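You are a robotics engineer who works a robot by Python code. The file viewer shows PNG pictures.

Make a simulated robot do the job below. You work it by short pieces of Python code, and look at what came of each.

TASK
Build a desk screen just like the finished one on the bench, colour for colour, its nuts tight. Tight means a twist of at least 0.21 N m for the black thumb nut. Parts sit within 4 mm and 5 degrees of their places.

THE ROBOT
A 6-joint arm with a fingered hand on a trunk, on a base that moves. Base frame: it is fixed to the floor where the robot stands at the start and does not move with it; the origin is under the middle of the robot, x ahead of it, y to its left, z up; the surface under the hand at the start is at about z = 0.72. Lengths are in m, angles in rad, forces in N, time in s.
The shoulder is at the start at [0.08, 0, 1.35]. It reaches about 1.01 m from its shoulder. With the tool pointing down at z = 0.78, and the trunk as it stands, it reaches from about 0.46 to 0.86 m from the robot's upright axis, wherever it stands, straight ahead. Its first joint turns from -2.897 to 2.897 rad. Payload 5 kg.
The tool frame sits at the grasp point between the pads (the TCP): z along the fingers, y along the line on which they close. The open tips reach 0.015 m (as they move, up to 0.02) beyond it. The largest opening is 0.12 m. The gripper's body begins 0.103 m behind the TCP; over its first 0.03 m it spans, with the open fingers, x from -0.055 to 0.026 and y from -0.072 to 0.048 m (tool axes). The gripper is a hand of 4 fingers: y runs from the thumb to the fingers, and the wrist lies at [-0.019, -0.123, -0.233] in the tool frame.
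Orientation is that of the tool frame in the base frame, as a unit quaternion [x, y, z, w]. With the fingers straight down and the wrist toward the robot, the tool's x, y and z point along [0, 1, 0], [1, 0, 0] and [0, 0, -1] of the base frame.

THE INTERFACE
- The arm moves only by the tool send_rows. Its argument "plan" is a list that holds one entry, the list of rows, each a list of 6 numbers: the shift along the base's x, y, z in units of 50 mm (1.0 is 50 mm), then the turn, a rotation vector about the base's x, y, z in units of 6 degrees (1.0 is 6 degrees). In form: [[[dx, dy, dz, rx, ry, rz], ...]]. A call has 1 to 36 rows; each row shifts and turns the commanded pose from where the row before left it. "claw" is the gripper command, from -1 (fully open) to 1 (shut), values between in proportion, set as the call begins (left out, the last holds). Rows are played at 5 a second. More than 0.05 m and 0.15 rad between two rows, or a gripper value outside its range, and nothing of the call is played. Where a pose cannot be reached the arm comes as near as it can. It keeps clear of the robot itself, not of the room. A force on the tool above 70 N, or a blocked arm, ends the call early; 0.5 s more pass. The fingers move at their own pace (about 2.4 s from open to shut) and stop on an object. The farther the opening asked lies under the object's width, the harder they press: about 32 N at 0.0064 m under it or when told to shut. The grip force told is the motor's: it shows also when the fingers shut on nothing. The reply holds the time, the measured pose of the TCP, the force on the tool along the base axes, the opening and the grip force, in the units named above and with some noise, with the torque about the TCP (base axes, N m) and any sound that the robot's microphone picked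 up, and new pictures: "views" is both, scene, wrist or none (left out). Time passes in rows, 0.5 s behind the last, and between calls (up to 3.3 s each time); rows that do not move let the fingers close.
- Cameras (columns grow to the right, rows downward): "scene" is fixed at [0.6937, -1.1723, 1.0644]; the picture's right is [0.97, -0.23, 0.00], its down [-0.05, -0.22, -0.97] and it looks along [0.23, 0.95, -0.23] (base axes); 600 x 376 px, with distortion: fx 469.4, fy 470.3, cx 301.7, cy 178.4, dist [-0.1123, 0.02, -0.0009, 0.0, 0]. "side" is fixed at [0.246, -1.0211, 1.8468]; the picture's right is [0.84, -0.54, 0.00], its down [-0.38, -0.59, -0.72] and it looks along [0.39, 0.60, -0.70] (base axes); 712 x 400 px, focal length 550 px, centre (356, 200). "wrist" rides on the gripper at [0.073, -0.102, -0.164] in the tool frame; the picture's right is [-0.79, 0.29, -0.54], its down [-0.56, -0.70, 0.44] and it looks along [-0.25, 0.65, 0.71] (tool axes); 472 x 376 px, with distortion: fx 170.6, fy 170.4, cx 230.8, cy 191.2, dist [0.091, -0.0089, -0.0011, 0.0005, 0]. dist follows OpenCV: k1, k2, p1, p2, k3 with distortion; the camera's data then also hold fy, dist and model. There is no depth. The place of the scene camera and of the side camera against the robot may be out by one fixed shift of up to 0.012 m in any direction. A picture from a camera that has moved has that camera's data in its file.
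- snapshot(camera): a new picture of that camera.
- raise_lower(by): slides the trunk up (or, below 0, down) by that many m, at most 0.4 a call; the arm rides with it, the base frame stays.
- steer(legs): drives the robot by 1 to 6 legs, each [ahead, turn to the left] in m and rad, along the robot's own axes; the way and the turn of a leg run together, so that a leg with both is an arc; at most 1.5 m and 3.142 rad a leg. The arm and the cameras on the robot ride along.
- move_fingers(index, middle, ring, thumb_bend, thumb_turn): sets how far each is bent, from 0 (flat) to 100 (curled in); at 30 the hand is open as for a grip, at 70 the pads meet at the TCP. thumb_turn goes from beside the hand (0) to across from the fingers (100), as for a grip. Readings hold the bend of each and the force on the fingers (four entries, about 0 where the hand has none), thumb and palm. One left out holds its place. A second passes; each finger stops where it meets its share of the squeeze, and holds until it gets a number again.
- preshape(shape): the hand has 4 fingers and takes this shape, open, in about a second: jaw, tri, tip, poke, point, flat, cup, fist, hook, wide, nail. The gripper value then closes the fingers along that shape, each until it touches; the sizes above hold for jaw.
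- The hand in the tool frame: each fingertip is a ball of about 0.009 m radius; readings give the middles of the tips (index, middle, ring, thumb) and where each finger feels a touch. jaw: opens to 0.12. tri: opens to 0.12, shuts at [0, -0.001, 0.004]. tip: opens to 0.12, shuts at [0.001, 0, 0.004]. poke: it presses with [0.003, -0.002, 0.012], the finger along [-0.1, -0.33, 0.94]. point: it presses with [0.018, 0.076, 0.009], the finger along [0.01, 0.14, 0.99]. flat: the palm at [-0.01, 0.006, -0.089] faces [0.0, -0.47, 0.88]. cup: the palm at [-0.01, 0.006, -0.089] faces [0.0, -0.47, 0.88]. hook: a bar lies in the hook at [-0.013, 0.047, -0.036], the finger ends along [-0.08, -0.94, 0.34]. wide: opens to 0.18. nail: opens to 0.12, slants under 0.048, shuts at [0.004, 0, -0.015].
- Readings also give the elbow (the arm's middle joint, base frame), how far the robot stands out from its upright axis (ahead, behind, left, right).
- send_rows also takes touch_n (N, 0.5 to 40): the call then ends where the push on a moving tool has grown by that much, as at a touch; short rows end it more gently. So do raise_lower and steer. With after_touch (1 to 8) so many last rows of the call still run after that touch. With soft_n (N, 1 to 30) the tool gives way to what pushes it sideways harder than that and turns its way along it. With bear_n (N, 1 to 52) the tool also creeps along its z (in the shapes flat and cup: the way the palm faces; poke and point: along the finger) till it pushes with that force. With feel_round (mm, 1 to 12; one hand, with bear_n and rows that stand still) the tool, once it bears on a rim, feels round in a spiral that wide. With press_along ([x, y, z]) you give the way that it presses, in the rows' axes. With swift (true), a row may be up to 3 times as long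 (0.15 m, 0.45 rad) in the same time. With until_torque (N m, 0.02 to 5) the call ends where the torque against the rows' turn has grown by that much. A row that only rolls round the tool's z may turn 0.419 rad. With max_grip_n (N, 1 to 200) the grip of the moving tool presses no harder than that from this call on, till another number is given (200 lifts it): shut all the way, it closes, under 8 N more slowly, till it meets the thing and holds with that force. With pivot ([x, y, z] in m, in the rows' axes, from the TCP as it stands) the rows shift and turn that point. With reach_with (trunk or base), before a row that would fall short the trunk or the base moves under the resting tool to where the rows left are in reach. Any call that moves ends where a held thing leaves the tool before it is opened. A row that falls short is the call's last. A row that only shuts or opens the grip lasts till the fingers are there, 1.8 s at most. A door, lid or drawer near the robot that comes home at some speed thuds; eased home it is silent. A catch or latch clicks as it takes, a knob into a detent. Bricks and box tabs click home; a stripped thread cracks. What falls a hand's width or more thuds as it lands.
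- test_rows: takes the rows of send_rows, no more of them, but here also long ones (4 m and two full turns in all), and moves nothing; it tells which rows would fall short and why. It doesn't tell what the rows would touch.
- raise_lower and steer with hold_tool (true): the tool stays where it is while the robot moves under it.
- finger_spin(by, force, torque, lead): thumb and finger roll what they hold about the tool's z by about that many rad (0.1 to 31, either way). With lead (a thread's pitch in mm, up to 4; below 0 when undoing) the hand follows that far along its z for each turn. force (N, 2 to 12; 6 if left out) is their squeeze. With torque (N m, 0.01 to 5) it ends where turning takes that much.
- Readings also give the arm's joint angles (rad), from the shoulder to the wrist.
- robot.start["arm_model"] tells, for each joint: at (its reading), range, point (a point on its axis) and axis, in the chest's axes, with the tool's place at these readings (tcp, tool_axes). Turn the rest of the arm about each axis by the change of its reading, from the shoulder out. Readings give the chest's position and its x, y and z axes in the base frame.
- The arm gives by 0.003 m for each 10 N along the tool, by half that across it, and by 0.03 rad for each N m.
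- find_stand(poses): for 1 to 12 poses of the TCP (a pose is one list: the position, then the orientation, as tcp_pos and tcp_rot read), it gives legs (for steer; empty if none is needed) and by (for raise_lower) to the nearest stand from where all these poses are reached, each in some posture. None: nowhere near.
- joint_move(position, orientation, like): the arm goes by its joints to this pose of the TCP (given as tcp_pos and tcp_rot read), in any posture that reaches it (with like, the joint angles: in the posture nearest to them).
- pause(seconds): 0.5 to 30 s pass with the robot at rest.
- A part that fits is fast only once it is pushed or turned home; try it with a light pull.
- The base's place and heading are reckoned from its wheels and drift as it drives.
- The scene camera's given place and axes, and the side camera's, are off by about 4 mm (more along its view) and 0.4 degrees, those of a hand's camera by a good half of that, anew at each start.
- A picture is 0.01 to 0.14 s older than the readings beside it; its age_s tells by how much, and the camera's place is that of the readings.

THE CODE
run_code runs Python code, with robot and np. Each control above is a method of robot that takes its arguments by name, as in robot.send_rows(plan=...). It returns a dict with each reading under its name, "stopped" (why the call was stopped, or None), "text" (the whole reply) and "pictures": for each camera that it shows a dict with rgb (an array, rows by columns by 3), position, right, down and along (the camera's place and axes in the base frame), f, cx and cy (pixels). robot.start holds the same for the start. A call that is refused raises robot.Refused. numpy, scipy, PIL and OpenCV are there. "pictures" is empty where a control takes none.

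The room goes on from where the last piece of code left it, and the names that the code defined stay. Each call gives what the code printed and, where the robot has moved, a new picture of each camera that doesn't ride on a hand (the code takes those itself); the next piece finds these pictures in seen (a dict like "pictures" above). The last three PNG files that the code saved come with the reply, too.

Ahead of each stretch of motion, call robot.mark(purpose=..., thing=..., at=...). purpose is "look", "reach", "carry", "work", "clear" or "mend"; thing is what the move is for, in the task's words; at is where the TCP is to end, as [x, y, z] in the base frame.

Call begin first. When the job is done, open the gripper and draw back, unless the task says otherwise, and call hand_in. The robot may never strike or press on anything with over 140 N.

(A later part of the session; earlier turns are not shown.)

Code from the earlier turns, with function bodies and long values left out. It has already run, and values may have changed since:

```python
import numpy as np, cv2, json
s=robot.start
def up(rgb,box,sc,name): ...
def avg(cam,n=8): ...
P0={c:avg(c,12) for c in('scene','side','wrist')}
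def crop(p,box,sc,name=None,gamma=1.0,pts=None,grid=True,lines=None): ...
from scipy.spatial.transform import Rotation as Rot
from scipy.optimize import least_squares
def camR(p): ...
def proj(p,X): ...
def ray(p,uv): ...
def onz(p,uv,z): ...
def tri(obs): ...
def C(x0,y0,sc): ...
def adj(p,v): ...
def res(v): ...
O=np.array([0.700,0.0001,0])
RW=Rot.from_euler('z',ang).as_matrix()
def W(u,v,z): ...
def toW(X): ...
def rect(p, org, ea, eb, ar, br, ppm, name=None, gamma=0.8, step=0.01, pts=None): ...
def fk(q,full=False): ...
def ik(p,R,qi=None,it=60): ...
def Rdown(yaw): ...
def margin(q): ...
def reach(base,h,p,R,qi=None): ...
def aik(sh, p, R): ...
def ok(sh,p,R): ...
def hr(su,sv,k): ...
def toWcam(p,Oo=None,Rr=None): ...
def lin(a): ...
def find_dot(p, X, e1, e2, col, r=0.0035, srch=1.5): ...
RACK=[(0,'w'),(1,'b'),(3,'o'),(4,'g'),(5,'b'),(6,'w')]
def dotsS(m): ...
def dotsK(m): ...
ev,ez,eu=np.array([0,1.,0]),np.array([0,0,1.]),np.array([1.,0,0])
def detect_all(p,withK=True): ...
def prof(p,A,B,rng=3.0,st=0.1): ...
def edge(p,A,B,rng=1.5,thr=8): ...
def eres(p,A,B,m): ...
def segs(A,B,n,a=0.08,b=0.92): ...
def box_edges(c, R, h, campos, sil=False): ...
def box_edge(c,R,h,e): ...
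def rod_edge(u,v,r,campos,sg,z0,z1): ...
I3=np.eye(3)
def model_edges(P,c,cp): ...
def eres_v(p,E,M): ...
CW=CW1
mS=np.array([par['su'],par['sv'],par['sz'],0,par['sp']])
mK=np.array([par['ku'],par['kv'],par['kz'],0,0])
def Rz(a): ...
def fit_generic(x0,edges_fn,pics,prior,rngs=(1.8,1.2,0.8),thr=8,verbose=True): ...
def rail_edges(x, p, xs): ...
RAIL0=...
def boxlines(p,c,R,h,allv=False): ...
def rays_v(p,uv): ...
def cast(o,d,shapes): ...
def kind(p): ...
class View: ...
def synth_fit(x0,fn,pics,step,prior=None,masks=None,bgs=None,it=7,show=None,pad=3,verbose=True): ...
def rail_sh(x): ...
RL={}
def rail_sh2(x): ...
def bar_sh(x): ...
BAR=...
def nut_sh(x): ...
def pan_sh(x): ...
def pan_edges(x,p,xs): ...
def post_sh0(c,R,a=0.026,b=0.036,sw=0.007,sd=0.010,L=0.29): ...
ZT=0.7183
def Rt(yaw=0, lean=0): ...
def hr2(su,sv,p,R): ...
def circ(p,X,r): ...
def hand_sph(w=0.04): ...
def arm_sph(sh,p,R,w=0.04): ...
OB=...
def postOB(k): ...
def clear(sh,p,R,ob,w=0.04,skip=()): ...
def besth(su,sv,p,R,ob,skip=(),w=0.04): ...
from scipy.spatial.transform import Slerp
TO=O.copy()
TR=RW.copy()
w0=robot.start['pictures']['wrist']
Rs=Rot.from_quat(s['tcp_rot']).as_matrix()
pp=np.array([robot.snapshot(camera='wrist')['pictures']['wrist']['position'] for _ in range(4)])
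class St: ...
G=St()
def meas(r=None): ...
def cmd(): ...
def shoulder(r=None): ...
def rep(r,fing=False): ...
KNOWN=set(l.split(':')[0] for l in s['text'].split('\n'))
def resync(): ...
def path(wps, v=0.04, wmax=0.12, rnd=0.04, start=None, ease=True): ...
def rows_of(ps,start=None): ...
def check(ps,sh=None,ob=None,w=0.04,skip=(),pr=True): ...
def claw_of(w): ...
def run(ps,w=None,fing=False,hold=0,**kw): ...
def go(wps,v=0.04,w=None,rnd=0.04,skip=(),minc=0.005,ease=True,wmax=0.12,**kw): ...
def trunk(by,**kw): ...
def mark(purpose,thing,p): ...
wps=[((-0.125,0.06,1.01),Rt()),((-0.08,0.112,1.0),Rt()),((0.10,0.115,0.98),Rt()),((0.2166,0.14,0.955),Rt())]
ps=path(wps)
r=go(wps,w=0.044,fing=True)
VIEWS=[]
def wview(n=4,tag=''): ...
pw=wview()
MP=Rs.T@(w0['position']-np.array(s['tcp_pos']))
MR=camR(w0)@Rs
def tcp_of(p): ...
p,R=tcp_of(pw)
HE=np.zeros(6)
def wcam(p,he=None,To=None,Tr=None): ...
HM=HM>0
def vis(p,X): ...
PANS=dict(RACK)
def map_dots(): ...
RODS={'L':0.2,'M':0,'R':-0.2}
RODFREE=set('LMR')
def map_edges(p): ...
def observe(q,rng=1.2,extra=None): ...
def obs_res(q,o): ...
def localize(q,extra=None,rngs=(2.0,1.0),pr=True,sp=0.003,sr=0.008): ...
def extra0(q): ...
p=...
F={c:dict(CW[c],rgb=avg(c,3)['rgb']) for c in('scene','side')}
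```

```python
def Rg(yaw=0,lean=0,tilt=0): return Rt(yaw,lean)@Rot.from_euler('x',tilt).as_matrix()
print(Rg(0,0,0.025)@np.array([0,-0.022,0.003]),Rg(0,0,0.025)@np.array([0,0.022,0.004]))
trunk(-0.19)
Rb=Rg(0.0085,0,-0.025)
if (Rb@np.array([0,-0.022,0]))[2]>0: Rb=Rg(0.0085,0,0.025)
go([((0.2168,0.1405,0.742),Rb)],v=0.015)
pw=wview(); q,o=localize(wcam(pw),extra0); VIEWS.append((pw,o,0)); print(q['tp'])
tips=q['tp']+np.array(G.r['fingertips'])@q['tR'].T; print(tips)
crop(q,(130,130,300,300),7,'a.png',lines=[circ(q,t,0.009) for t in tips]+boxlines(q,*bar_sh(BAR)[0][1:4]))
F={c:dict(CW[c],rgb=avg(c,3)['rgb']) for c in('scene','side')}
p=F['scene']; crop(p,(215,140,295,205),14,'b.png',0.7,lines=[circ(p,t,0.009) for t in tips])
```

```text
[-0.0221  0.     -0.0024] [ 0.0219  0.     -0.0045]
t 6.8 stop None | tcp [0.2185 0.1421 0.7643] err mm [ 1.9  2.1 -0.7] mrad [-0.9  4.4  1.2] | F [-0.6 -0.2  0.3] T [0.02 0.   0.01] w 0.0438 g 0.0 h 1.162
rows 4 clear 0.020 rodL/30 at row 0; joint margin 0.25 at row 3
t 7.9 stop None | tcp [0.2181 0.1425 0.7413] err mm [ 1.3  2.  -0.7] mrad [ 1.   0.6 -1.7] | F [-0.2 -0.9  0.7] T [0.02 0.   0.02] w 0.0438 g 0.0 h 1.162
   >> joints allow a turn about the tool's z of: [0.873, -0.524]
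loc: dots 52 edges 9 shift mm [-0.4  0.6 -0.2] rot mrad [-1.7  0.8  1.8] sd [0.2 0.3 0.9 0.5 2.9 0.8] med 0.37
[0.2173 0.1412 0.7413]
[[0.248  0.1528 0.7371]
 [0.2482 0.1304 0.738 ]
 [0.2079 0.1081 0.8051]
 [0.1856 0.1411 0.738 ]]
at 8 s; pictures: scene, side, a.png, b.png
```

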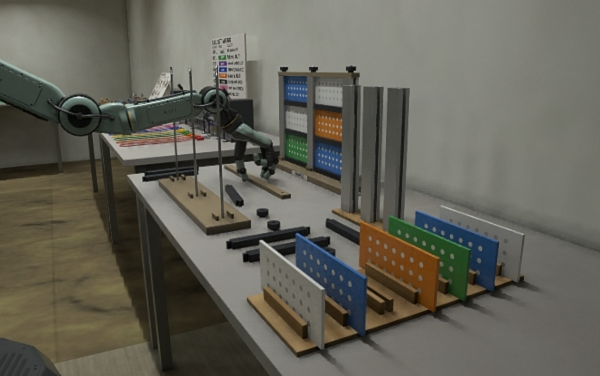

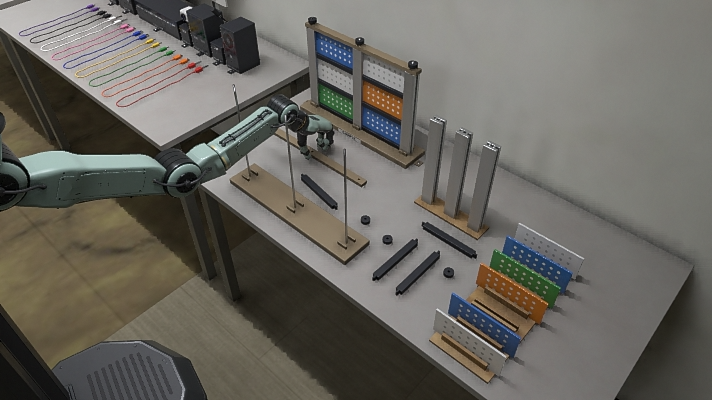

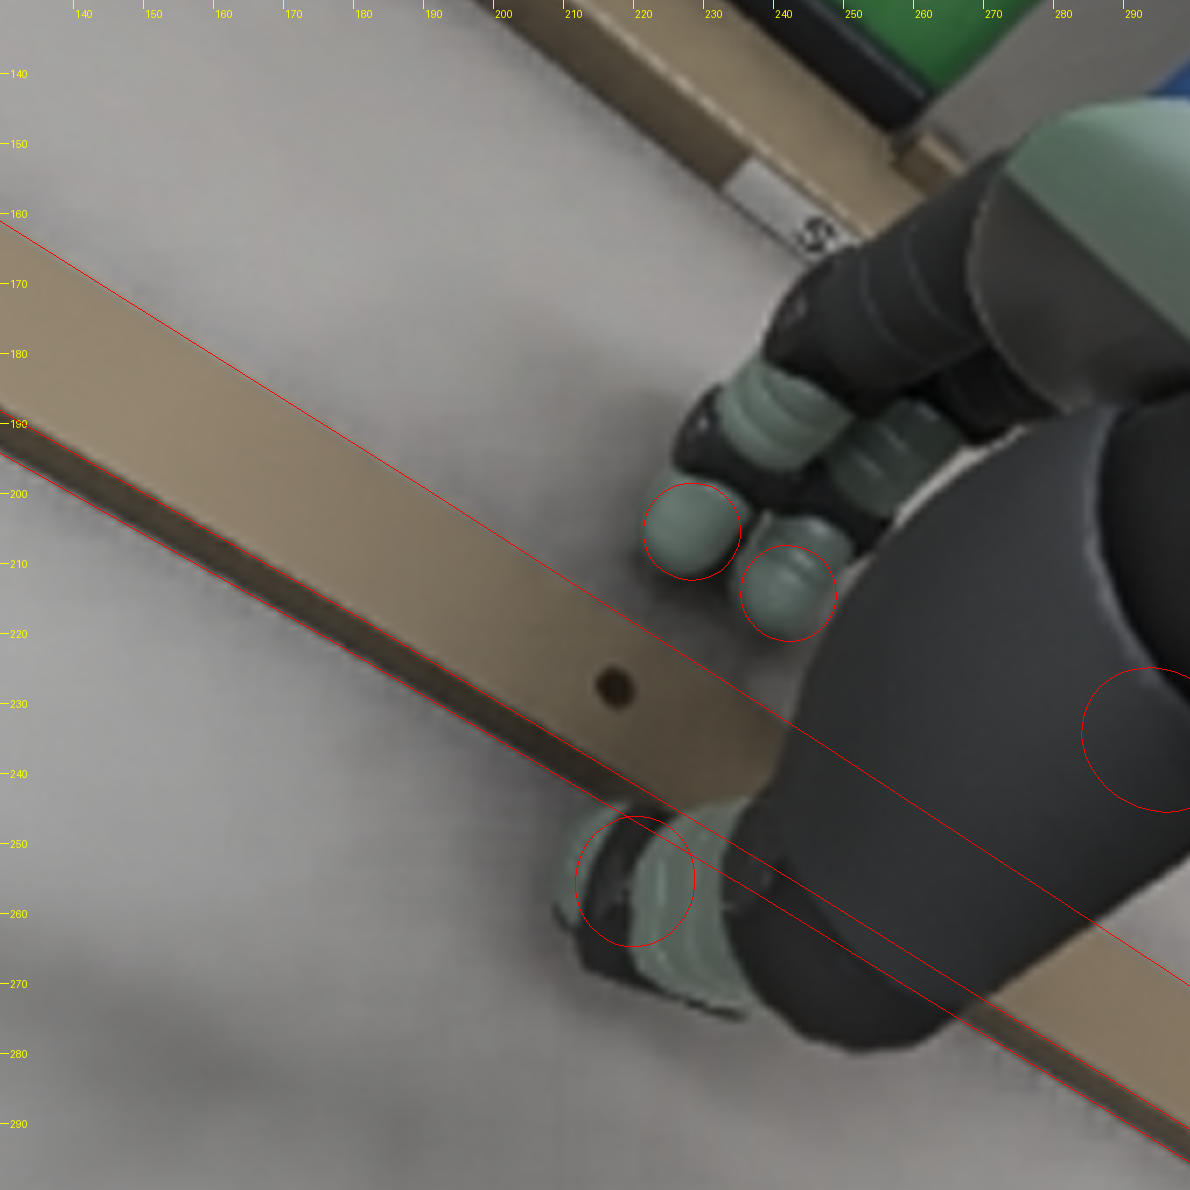

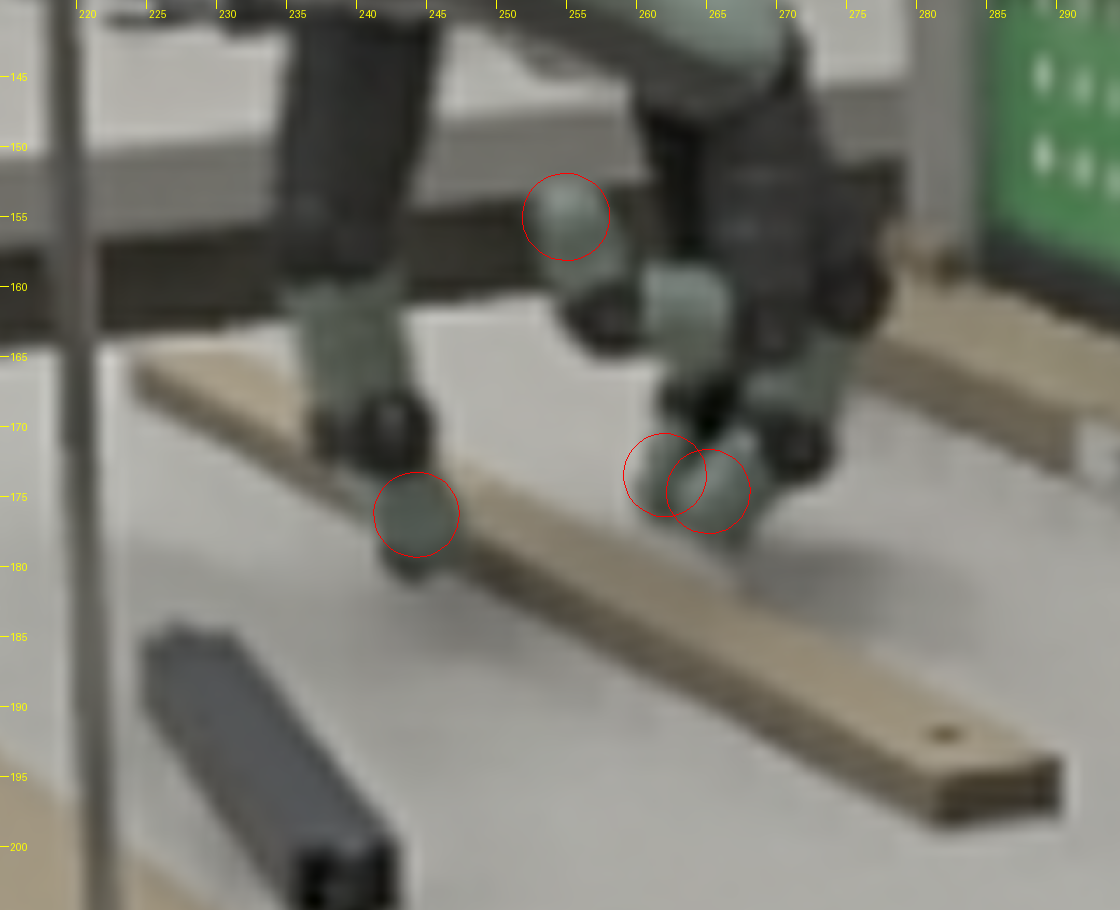

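```python
r=go([((0.2162,0.140,0.730),Rb)],v=0.002,touch_n=2.0,ease=False,fing=True)
print(r['text'])
```

```text
rows 7 clear 0.021 rodL/30 at row 0; joint margin 0.24 at row 6
t 9.5 stop stopped in row 5: the force on the tool changed by as much as was asked; the commanded pose now lies on the row's line, as far along as the tool got | tcp [0.2177 0.142  0.7357] err mm [0. 0. 0.] mrad [0. 0. 0.] | F [-0.3  0.9  1. ] T [0.01 0.01 0.  ] w 0.0436 g 0.1 h 1.162
   bend [55.0, 55.0, 95.0, 55.0, 100.0] ff [0.1, 0.0, 0.0, 0.1, 0.5, 0.0] tips [[0.0114, 0.0307, 0.0049], [-0.011, 0.0308, 0.004], [-0.0328, -0.0081, -0.0641], [0.0002, -0.0318, 0.0026]]
   >> touch: [-, -, -, [0.0051, -0.036, 0.0148]]
   >> joints allow a turn about the tool's z of: [0.873, -0.524]
   >> stopped in row 5: the force on the tool changed by as much as was asked; the commanded pose now lies on the row's line, as far along as the tool got
t: 9.5
tcp_pos: [0.8739, 0.1933, 0.7357]
tcp_rot: [0.607, 0.795, 0.009, 0.006]
wrist_force: [-0.5, 0.8, 1.0]
ft_torque: [0.01, 0.01, 0.0]
gripper_width: 0.0436
finger_force: 0.1
shape: tri
bend: [55.0, 55.0, 95.0, 55.0, 100.0]
finger forces: [0.1, 0.0, 0.0, 0.1, 0.5, 0.0]
fingertips: [[0.0114, 0.0307, 0.0049], [-0.011, 0.0308, 0.004], [-0.0328, -0.0081, -0.0641], [0.0002, -0.0318, 0.0026]]
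touch: [-, -, -, [0.0051, -0.036, 0.0148]]
joint angles: [-0.204, 0.923, 0.0, 0.813, 0.045, -1.07, -0.07]
elbow: [0.4223, 0.0703, 0.949]
joints allow a turn about the tool's z of: [0.873, -0.524]
trunk travel left (down, up): [-0.441, 0.399]
robot x, y, heading: [-0.0013, 0.0016, 0.001]
stands out: [0.952, 0.296, 0.338, 0.338]
chest position: [-0.0001, -0.0012, 1.1618]
chest axes: [[1.0, 0.0, 0.0001], [0.0, 1.0, 0.0], [-0.0001, 0.0, 1.0]]
stopped in row 5: the force on the tool changed by as much as was asked; the commanded pose now lies on the row's line, as far along as the tool got
at 10 s; pictures: scene, side
```

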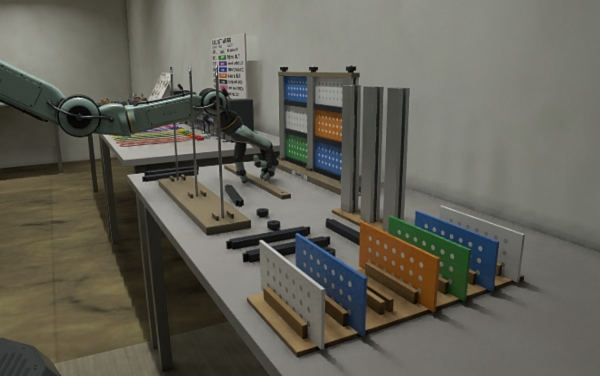

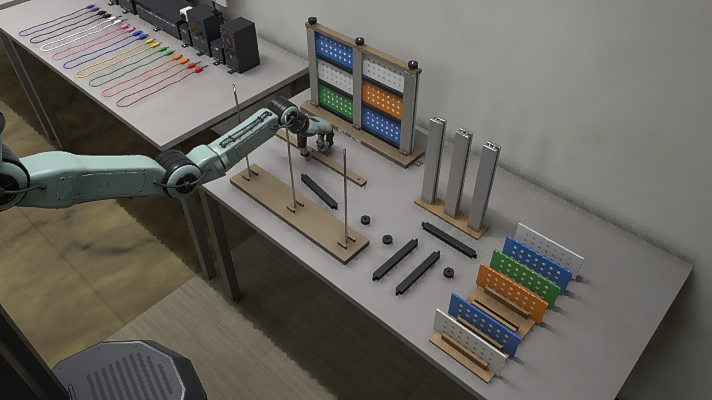

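```python
TO=TO+np.array([0,0,0.0012])
r=run([],w=0.0,hold=3,max_grip_n=16,fing=True)
mark('carry','top bar',(-0.073,-0.274,0.736))
c,R=cmd()
r=go([(c+[0,0,0.025],R)],v=0.008,fing=True)
pw=wview(); q,o=localize(wcam(pw)); VIEWS.append((pw,o,0))
crop(q,(0,100,400,376),3.5,'a.png')
F={c:dict(CW[c],rgb=avg(c,3)['rgb']) for c in('scene','side')}
crop(F['scene'],(215,130,295,205),14,'b.png',0.7)
```

```text
t 11.4 stop None | tcp [0.2178 0.142  0.7343] err mm [ 0.1 -0.  -0.2] mrad [0. 0. 0.] | F [-0.8 -0.9  0.3] T [0.02 0.05 0.02] w 0.022 g 16.2 h 1.161
   bend [64.0, 65.0, 99.0, 62.0, 100.0] ff [7.1, 6.8, 0.0, 0.0, 15.2, 0.0] tips [[0.0118, 0.0178, 0.0036], [-0.0115, 0.0177, 0.0039], [-0.0325, -0.0084, -0.0725], [-0.0003, -0.0215, 0.0029]]
   >> mean force: [-0.39, 0.06, 0.78]
   >> touch: [[0.0116, 0.011, 0.0047], [-0.0126, 0.0112, 0.0043], -, [0.0005, -0.0161, 0.0042]]
   >> joints allow a turn about the tool's z of: [0.873, -0.524]
rows 5 clear 0.020 rodL/30 at row 4; joint margin 0.24 at row 0
t 12.8 stop None | tcp [0.2179 0.1417 0.76  ] err mm [ 0.2 -0.4  0.5] mrad [-1.9 -4.  -0. ] | F [ 0.4  0.2 -1.8] T [-0.02 -0.04  0.01] w 0.0221 g 16.3 h 1.161
   bend [64.0, 65.0, 100.0, 61.0, 100.0] ff [7.0, 7.5, 0.0, 0.0, 14.4, 0.0] tips [[0.0118, 0.0178, 0.0036], [-0.0115, 0.0177, 0.0039], [-0.0326, -0.006, -0.0778], [-0.0003, -0.0215, 0.0029]]
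   >> touch: [[0.012, 0.0116, 0.004], [-0.0116, 0.0117, 0.0039], -, [-0.0004, -0.0152, 0.0024]]
   >> joints allow a turn about the tool's z of: [0.873, -0.524]
loc: dots 56 edges 0 shift mm [-1.1  1.2 -0.7] rot mrad [-1.1 -0.9 -1.9] sd [0.4 0.7 0.9 0.5 2.9 2.2] med 0.36
at 13 s; pictures: scene, side, a.png, b.png
```

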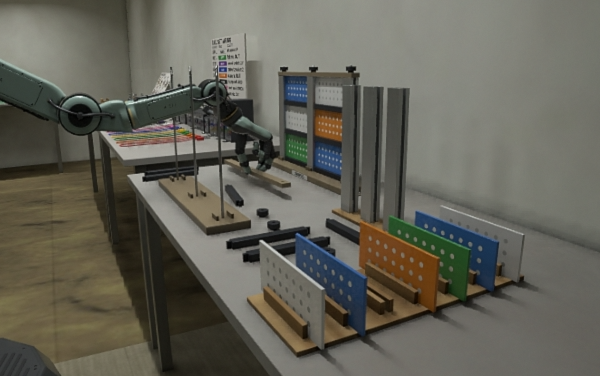

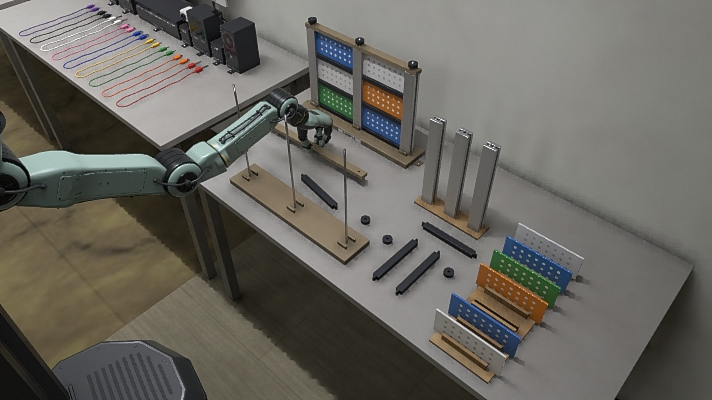

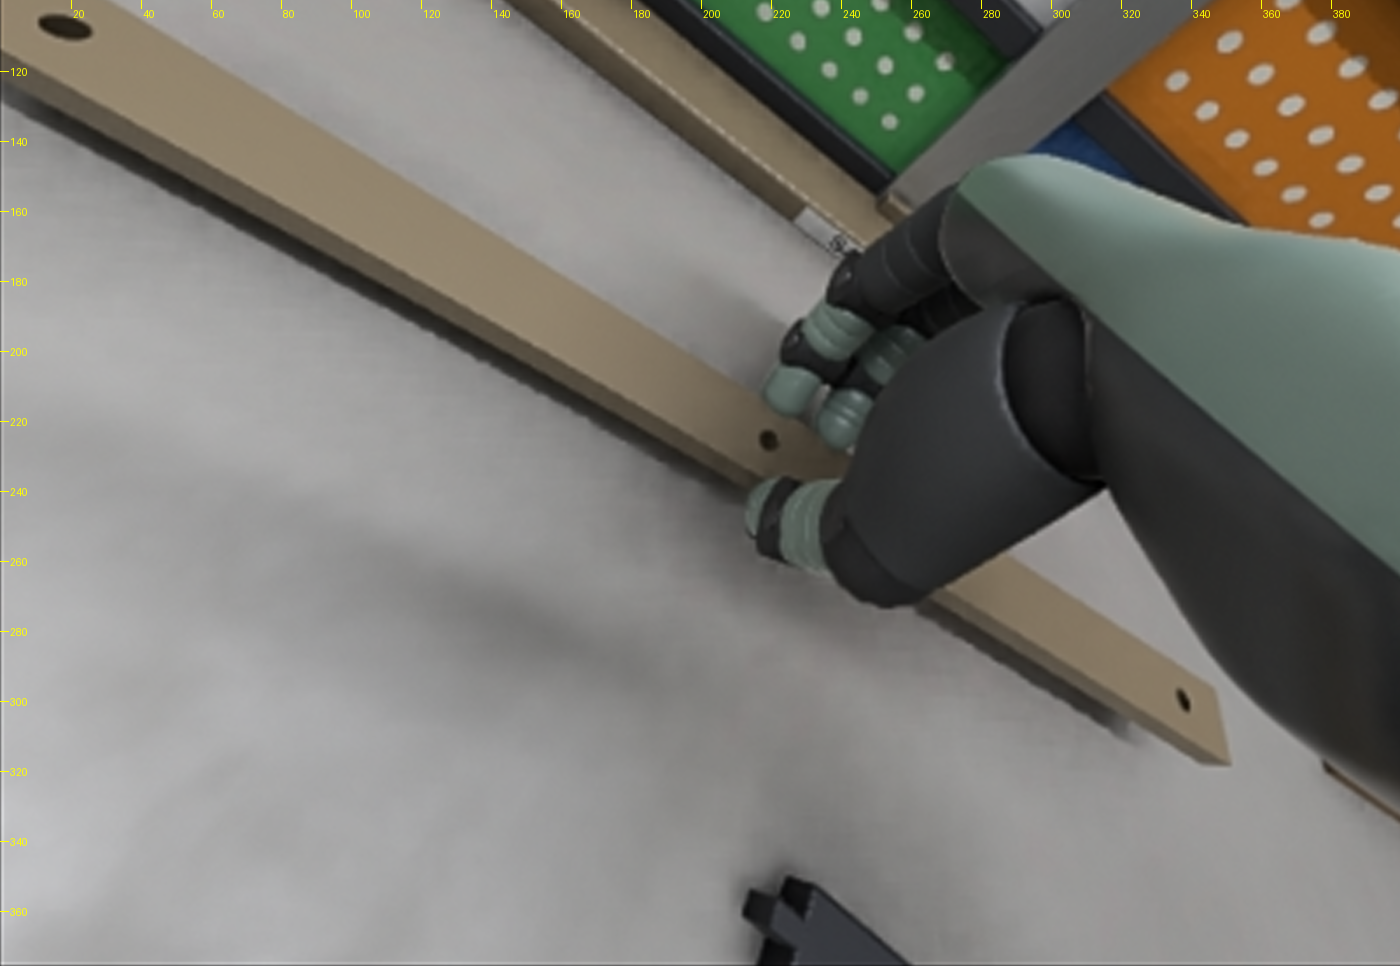

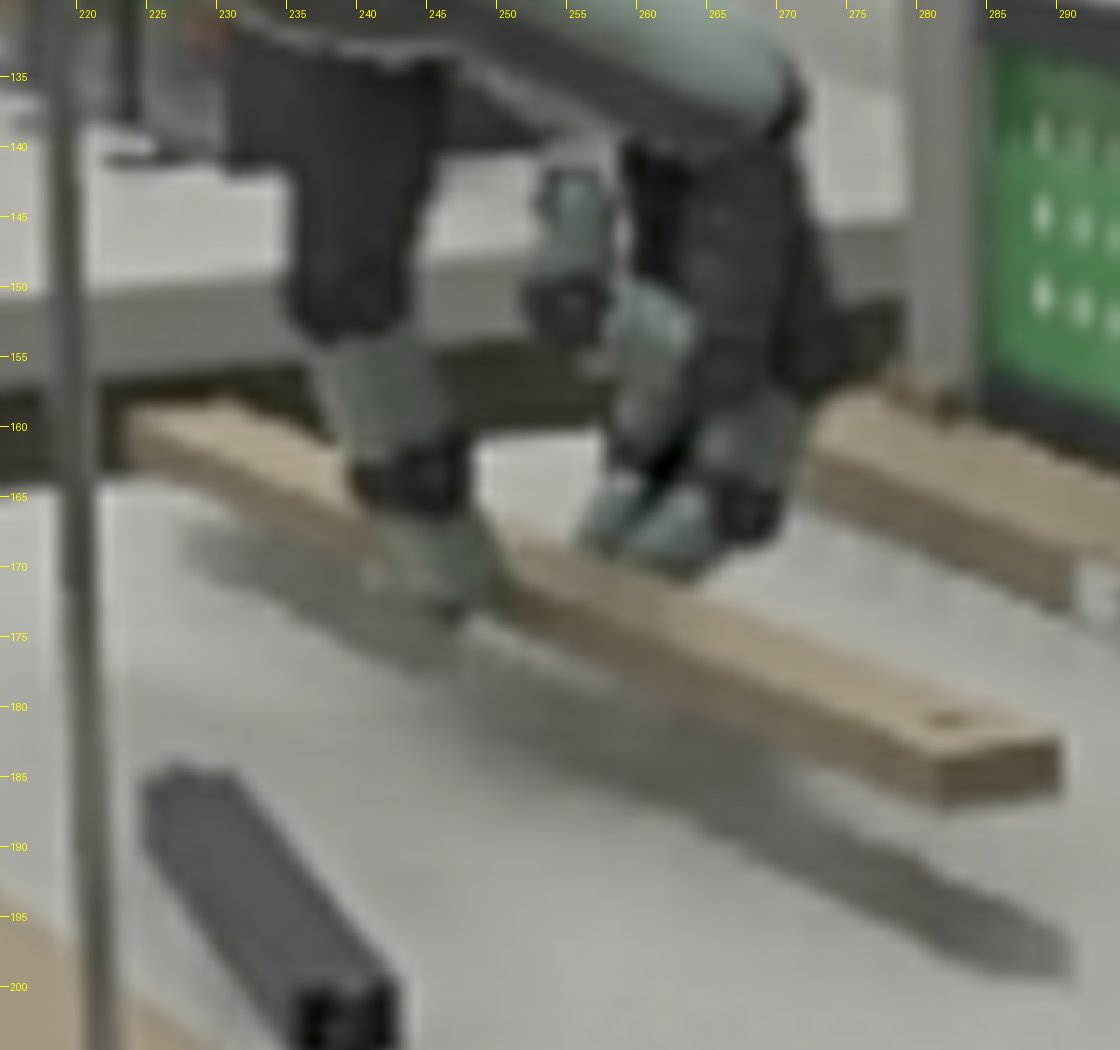

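```python
def held_edges(h,which,n=8,sil=False,lim=(0.03,0.97)):
    # x: centre(3), rotvec(3) in the work frame
    def fn(x,p,xs):
        E=[]; R=Rot.from_rotvec(x[3:6]).as_matrix(); Rs_=Rot.from_rotvec(xs[3:6]).as_matrix()
        for e in box_edges(xs[:3],Rs_,h,p['position'],sil):
            if e[0] in which:
                k=n if h[e[0]]>0.03 else 1; l=lim if k>1 else (0.2,0.8)
                a=segs(*box_edge(x[:3],R,h,e),k,*l); b=np.array(segs(*box_edge(xs[:3],Rs_,h,e),k,*l))
                E+=[g for g,m in zip(a,vis(p,b[:,0])&vis(p,b[:,1])) if m]
        return np.array(E).reshape(-1,2,3)
    return fn
hB=np.array([0.013,0.2215,0.0052])
xb=fit_generic([0.2166,0.1525,0.749,-0.02,0,0.0085],held_edges(hB,(0,1)),[q,F['side'],F['scene']],[.003,.003,.004,.04,.06,.02],rngs=(3,2,1.2,0.8))
Rb_in=q['tR'].T@Rot.from_rotvec(xb[3:]).as_matrix(); cb_in=q['tR'].T@(xb[:3]-q['tp']); print(cb_in)
Rpl=I3@Rb_in.T; Rpl=Rot.from_matrix([Rpl]).as_matrix()[0]
print('level hand', Rot.from_matrix(Rpl@Rt().T).as_rotvec())
ppl=np.array([-0.073,-0.262,ZT+0.0052])-Rpl@cb_in; print(ppl)
trunk(0.35)
c,R=cmd()
wps=[((0.10,0.02,1.115),Rpl),((-0.075,-0.2,1.115),Rpl),((ppl[0]-0.004,ppl[1],1.07),Rpl),((ppl[0],ppl[1],0.945),Rpl)]
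ps=path(wps); check(ps,w=0.022); print(min(p[0][2] for p in ps if p[0][0]>-0.03))
print(robot.test_rows(plan=[rows_of(ps)])['text'])
```

```text
n [14, 22, 20] med res px 0.08 x [ 0.2174  0.1512  0.7486 -0.0296 -0.0078  0.0063] sd [0.0002 0.0006 0.0003 0.0018 0.0088 0.0014]
[ 0.0109 -0.0003  0.0134]
level hand [ 0.0295 -0.0162  0.0021]
[-0.0729 -0.2733  0.7366]
t 17.7 stop None | tcp [0.2198 0.1419 1.1077] err mm [ 2.1 -0.2 -1.8] mrad [-0.4 -2.8 -0. ] | F [-0.4  0.1 -1.8] T [ 0.02 -0.01 -0.02] w 0.0214 g 16.0 h 1.509
   >> touch: [[0.0108, 0.0112, 0.0042], [-0.0111, 0.0112, 0.0043], -, [0.0, -0.0148, 0.003]]
rows 19 clear 0.051 rodR/19 at row 18; joint margin 0.30 at row 0
1.1100533377121127
every row is in reach
fingertips at the last pose, as now bent (base frame): [[0.715, -0.268, 0.942], [0.721, -0.289, 0.941], [0.704, -0.319, 1.023], [0.68, -0.288, 0.943]]
at 18 s; pictures: scene, side
```

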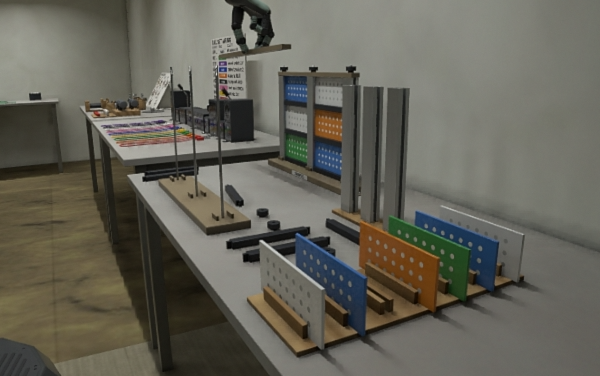

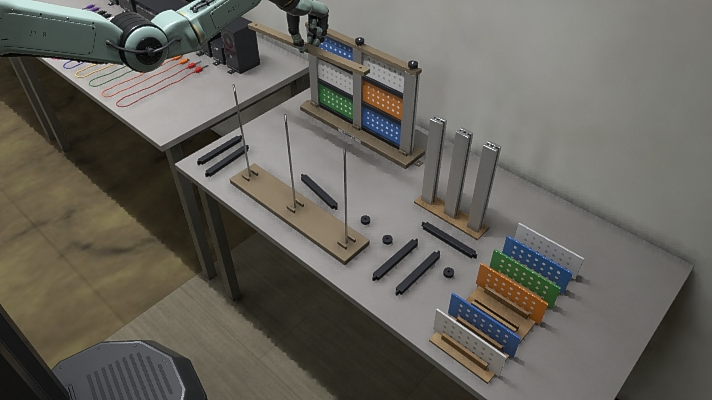

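```python
def pics(n=4,loc=True,fixed=('scene','side'),pr=True):
    pw=wview(n); q=wcam(pw)
    if loc:
        q,o=localize(q,pr=pr); VIEWS.append((dict(pw,rgb=None),o,STAND))
    F={c:dict(CW[c],rgb=avg(c,2)['rgb']) for c in fixed}
    return q,F
STAND=0
q,F=pics()
def x_of(q,cin,Rin): return np.r_[q['tp']+q['tR']@cin,Rot.from_matrix(q['tR']@Rin).as_rotvec()]
def in_of(q,x): return q['tR'].T@(x[:3]-q['tp']),q['tR'].T@Rot.from_rotvec(x[3:6]).as_matrix()
x0=x_of(q,cb_in,Rb_in); print(x0)
def ov(p,x,h): return boxlines(p,x[:3],Rot.from_rotvec(x[3:6]).as_matrix(),h)
crop(q,(0,80,400,376),3.5,'a.png',lines=ov(q,x0,hB))
crop(F['scene'],(205,10,305,75),12,'b.png',0.7,lines=ov(F['scene'],x0,hB))
```

```text
loc: dots 33 edges 0 shift mm [-0.6  0.5  0.9] rot mrad [-3.  -4.1  0.1] sd [1.5 0.6 0.9 1.1 3.2 1.2] med 0.21
[ 0.2177  0.1519  1.0948 -0.0279 -0.0051  0.0048]
at 18 s; pictures: a.png, b.png
```

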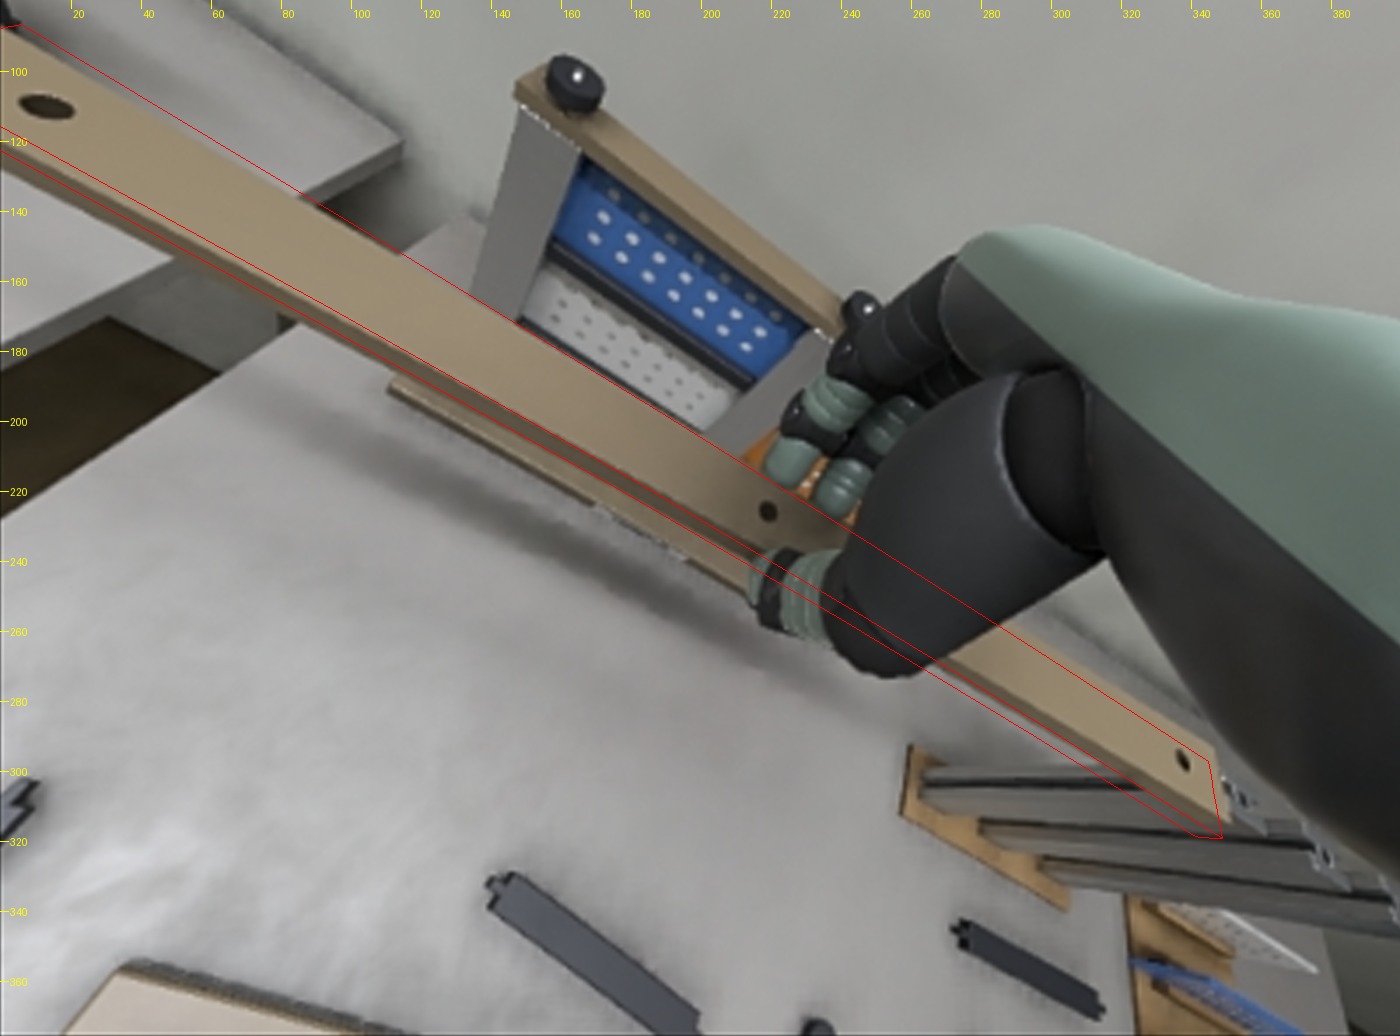

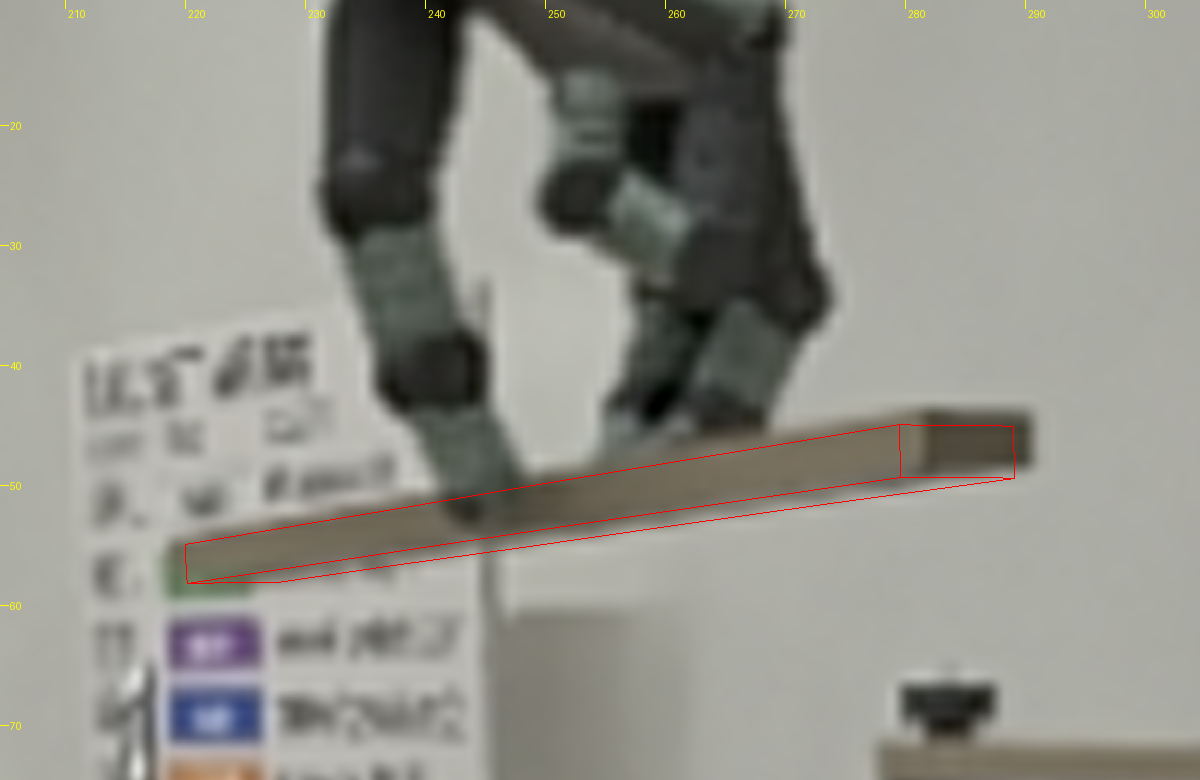

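```python
x0[3]-=0.012; x0[5]+=0.018
xb=fit_generic(x0,held_edges(hB,(0,1)),[q,F['side'],F['scene']],[.003,.003,.004,.04,.06,.02],rngs=(3,2,1.2,0.8))
cb_in,Rb_in=in_of(q,xb); print(cb_in)
Rpl=Rb_in.T; ppl=np.array([-0.074,-0.262,ZT+0.0052])-Rpl@cb_in
wps=[((0.10,0.02,1.115),Rpl),((-0.075,-0.2,1.115),Rpl),((ppl[0]-0.004,ppl[1],1.07),Rpl),((ppl[0],ppl[1],0.945),Rpl)]
go(wps,fing=True)
trunk(-0.18)
q,F=pics()
x0=x_of(q,cb_in,Rb_in); print(x0)
xb=fit_generic(x0,held_edges(hB,(0,1)),[q,F['side'],F['scene']],[.003,.003,.004,.04,.06,.03],rngs=(4,3,2,1.2,0.8))
crop(q,(0,80,400,376),3.5,'a.png',lines=ov(q,xb,hB))
crop(F['scene'],(140,160,260,300),8,'b.png',0.7,lines=ov(F['scene'],xb,hB))
```

```text
n [13, 25, 17] med res px 0.14 x [ 0.2177  0.1522  1.0966 -0.034   0.06    0.0251] sd [0.0002 0.0008 0.0002 0.0016 0.0143 0.0013]
[ 0.0112 -0.0002  0.0115]
rows 19 clear 0.055 rodR/19 at row 18; joint margin 0.30 at row 0
t 22.4 stop stopped in row 19: the held thing left the tool; the commanded pose is now the measured one | tcp [-0.0737 -0.2734  0.9468] err mm [0. 0. 0.] mrad [0. 0. 0.] | F [ 0.9 -0.5  1.1] T [-0.01  0.   -0.03] w 0.0037 g 0.0 h 1.509
   bend [68.0, 70.0, 95.0, 68.0, 100.0] ff [0.0, 0.0, 0.1, 0.1, 0.0, 0.1] tips [[0.0109, 0.0108, 0.005], [-0.0121, 0.0088, 0.0049], [-0.0331, -0.0089, -0.0661], [0.001, -0.0123, 0.0046]]
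   >> joints allow a turn about the tool's z of: [2.269, -0.524]
   >> heard: thud
   >> stopped in row 19: the held thing left the tool; the commanded pose is now the measured one
t 25.1 stop None | tcp [-0.0729 -0.2739  0.7665] err mm [ 0.8 -0.4 -0.3] mrad [-1.6 -1.2 -0.1] | F [-0.1  0.5 -0.2] T [ 0.01 -0.04  0.03] w 0.0 g 15.7 h 1.332
loc: dots 11 edges 21 shift mm [-2.1  1.2  1.6] rot mrad [-1.7 -1.6  0.1] sd [0.3 0.3 0.7 1.6 1.2 0.4] med 0.34
[-0.073  -0.2649  0.7562 -0.0038 -0.0018  0.0029]
n [4, 7, 7] med res px 0.16 x [-0.0719 -0.2649  0.7606  0.0176 -0.1618 -0.0048] sd [0.0018 0.003  0.0025 0.0191 0.0403 0.0102]
at 25 s; pictures: scene, side, a.png, b.png
```

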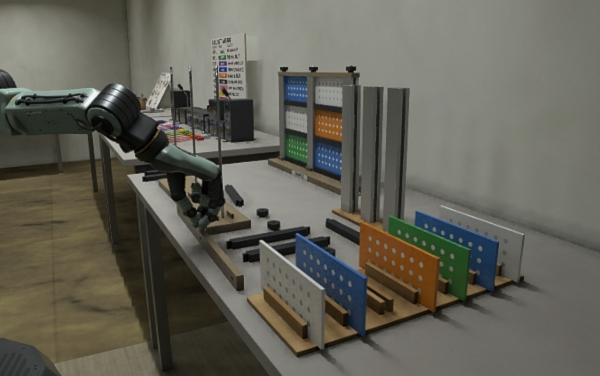

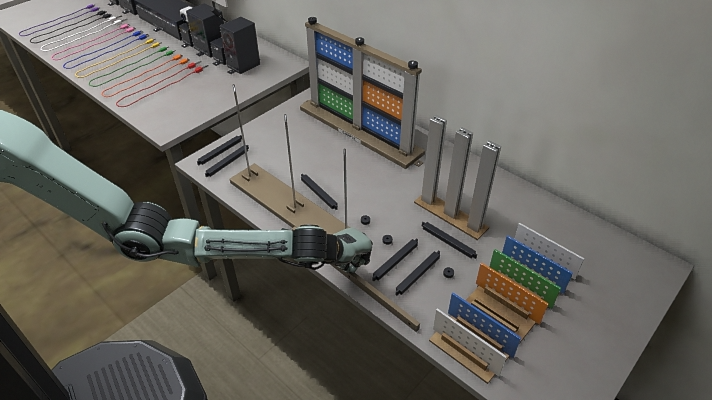

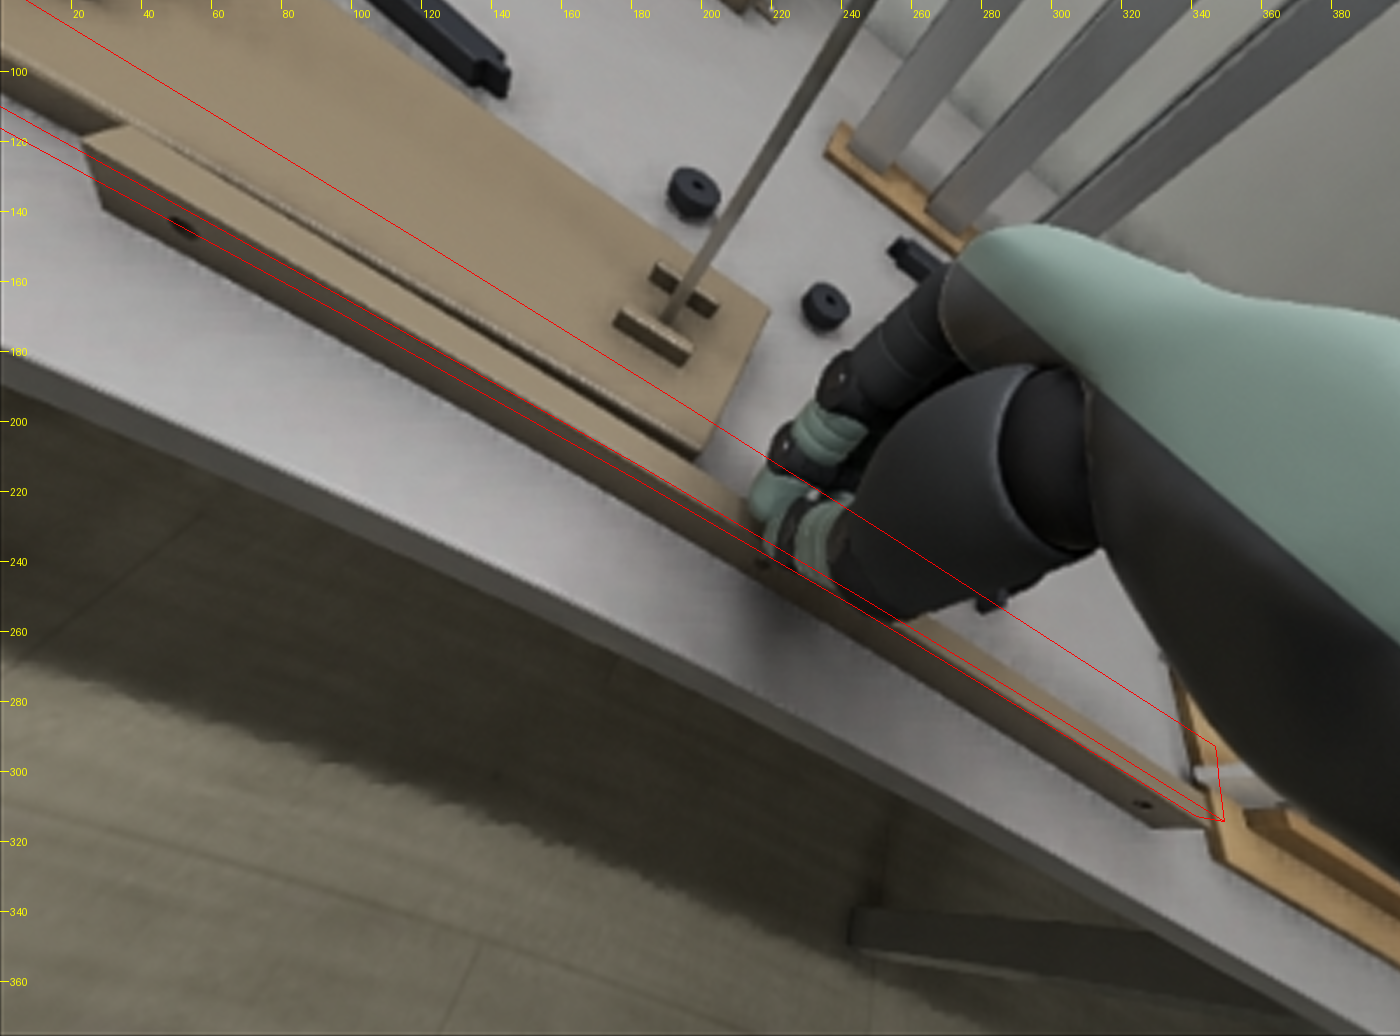

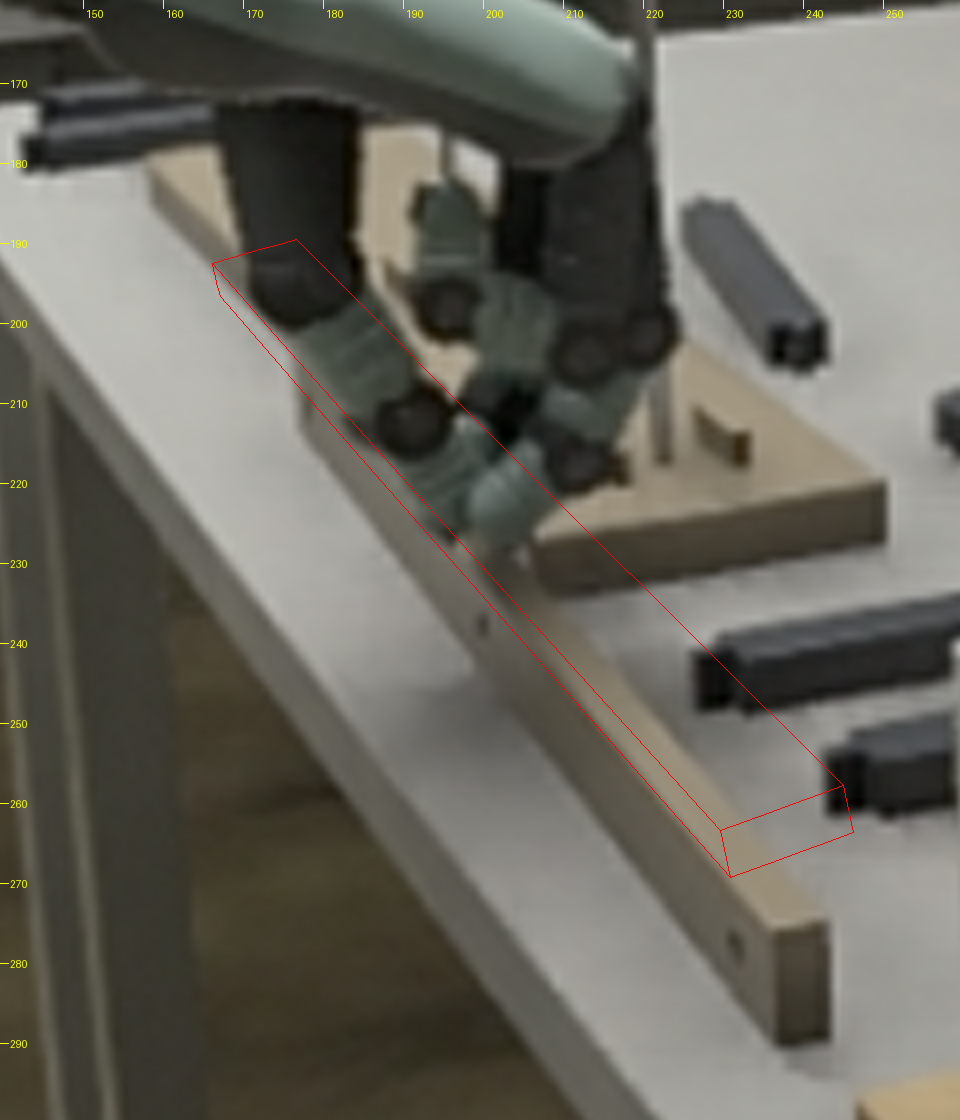

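```python
def go(wps,v=0.04,w=None,rnd=0.04,skip=(),minc=0.005,ease=True,wmax=0.12,may_stop=False,**kw):
    ps=path(wps,v,wmax,rnd,ease=ease); c,m=check(ps,w=w if (w is not None and w>0) else G.r['gripper_width'],skip=skip)
    assert c>minc and m>0.0,'not clear'
    r=run(ps,w,**kw)
    assert may_stop or not r['stopped'],'stopped'
    return r
def trunk(by,may_stop=False,**kw):
    r=robot.raise_lower(by=float(by),**kw); G.r=r
    if r['stopped']: resync()
    else: G.cp=G.cp+np.array([0,0,by])
    rep(r); assert may_stop or not r['stopped'],'stopped'
    return r
hE=np.array([0.0052,0.2215,0.013])
a=onz(F['scene'],(240,275),ZT+0.026); b=onz(q,(29,119),ZT+0.026); print(a,b)
yaw=np.arctan2(a[0]-b[0],b[1]-a[1])
BARE=fit_generic([*(a+b)[:2]/2,ZT+0.013,0,0,yaw],held_edges(hE,(0,1,2)),[q,F['side'],F['scene']],[.004,.006,.0005,.002,.002,.03],rngs=(3,2,1.2,0.8))
d=np.abs(F['side']['rgb']-P0['side']['rgb']).mean(2)
crop(np.repeat(np.clip(d*4,0,255)[...,None],3,2),(180,80,600,400),3,'a.png')
crop(q,(0,80,400,376),3.5,'b.png',lines=ov(q,BARE,hE)+ov(q,np.array([0,0,0.7277,0,0,0]),np.array([0.0497,0.2397,0.0087])))
```

```text
[-0.0759 -0.5021  0.7443] [-0.0633 -0.0597  0.7443]
n [15, 18, 19] med res px 0.06 x [-0.0702 -0.2807  0.7322  0.0027 -0.0155 -0.0337] sd [0.0001 0.0003 0.0002 0.0011 0.0056 0.0007]
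at 25 s; pictures: a.png, b.png
```

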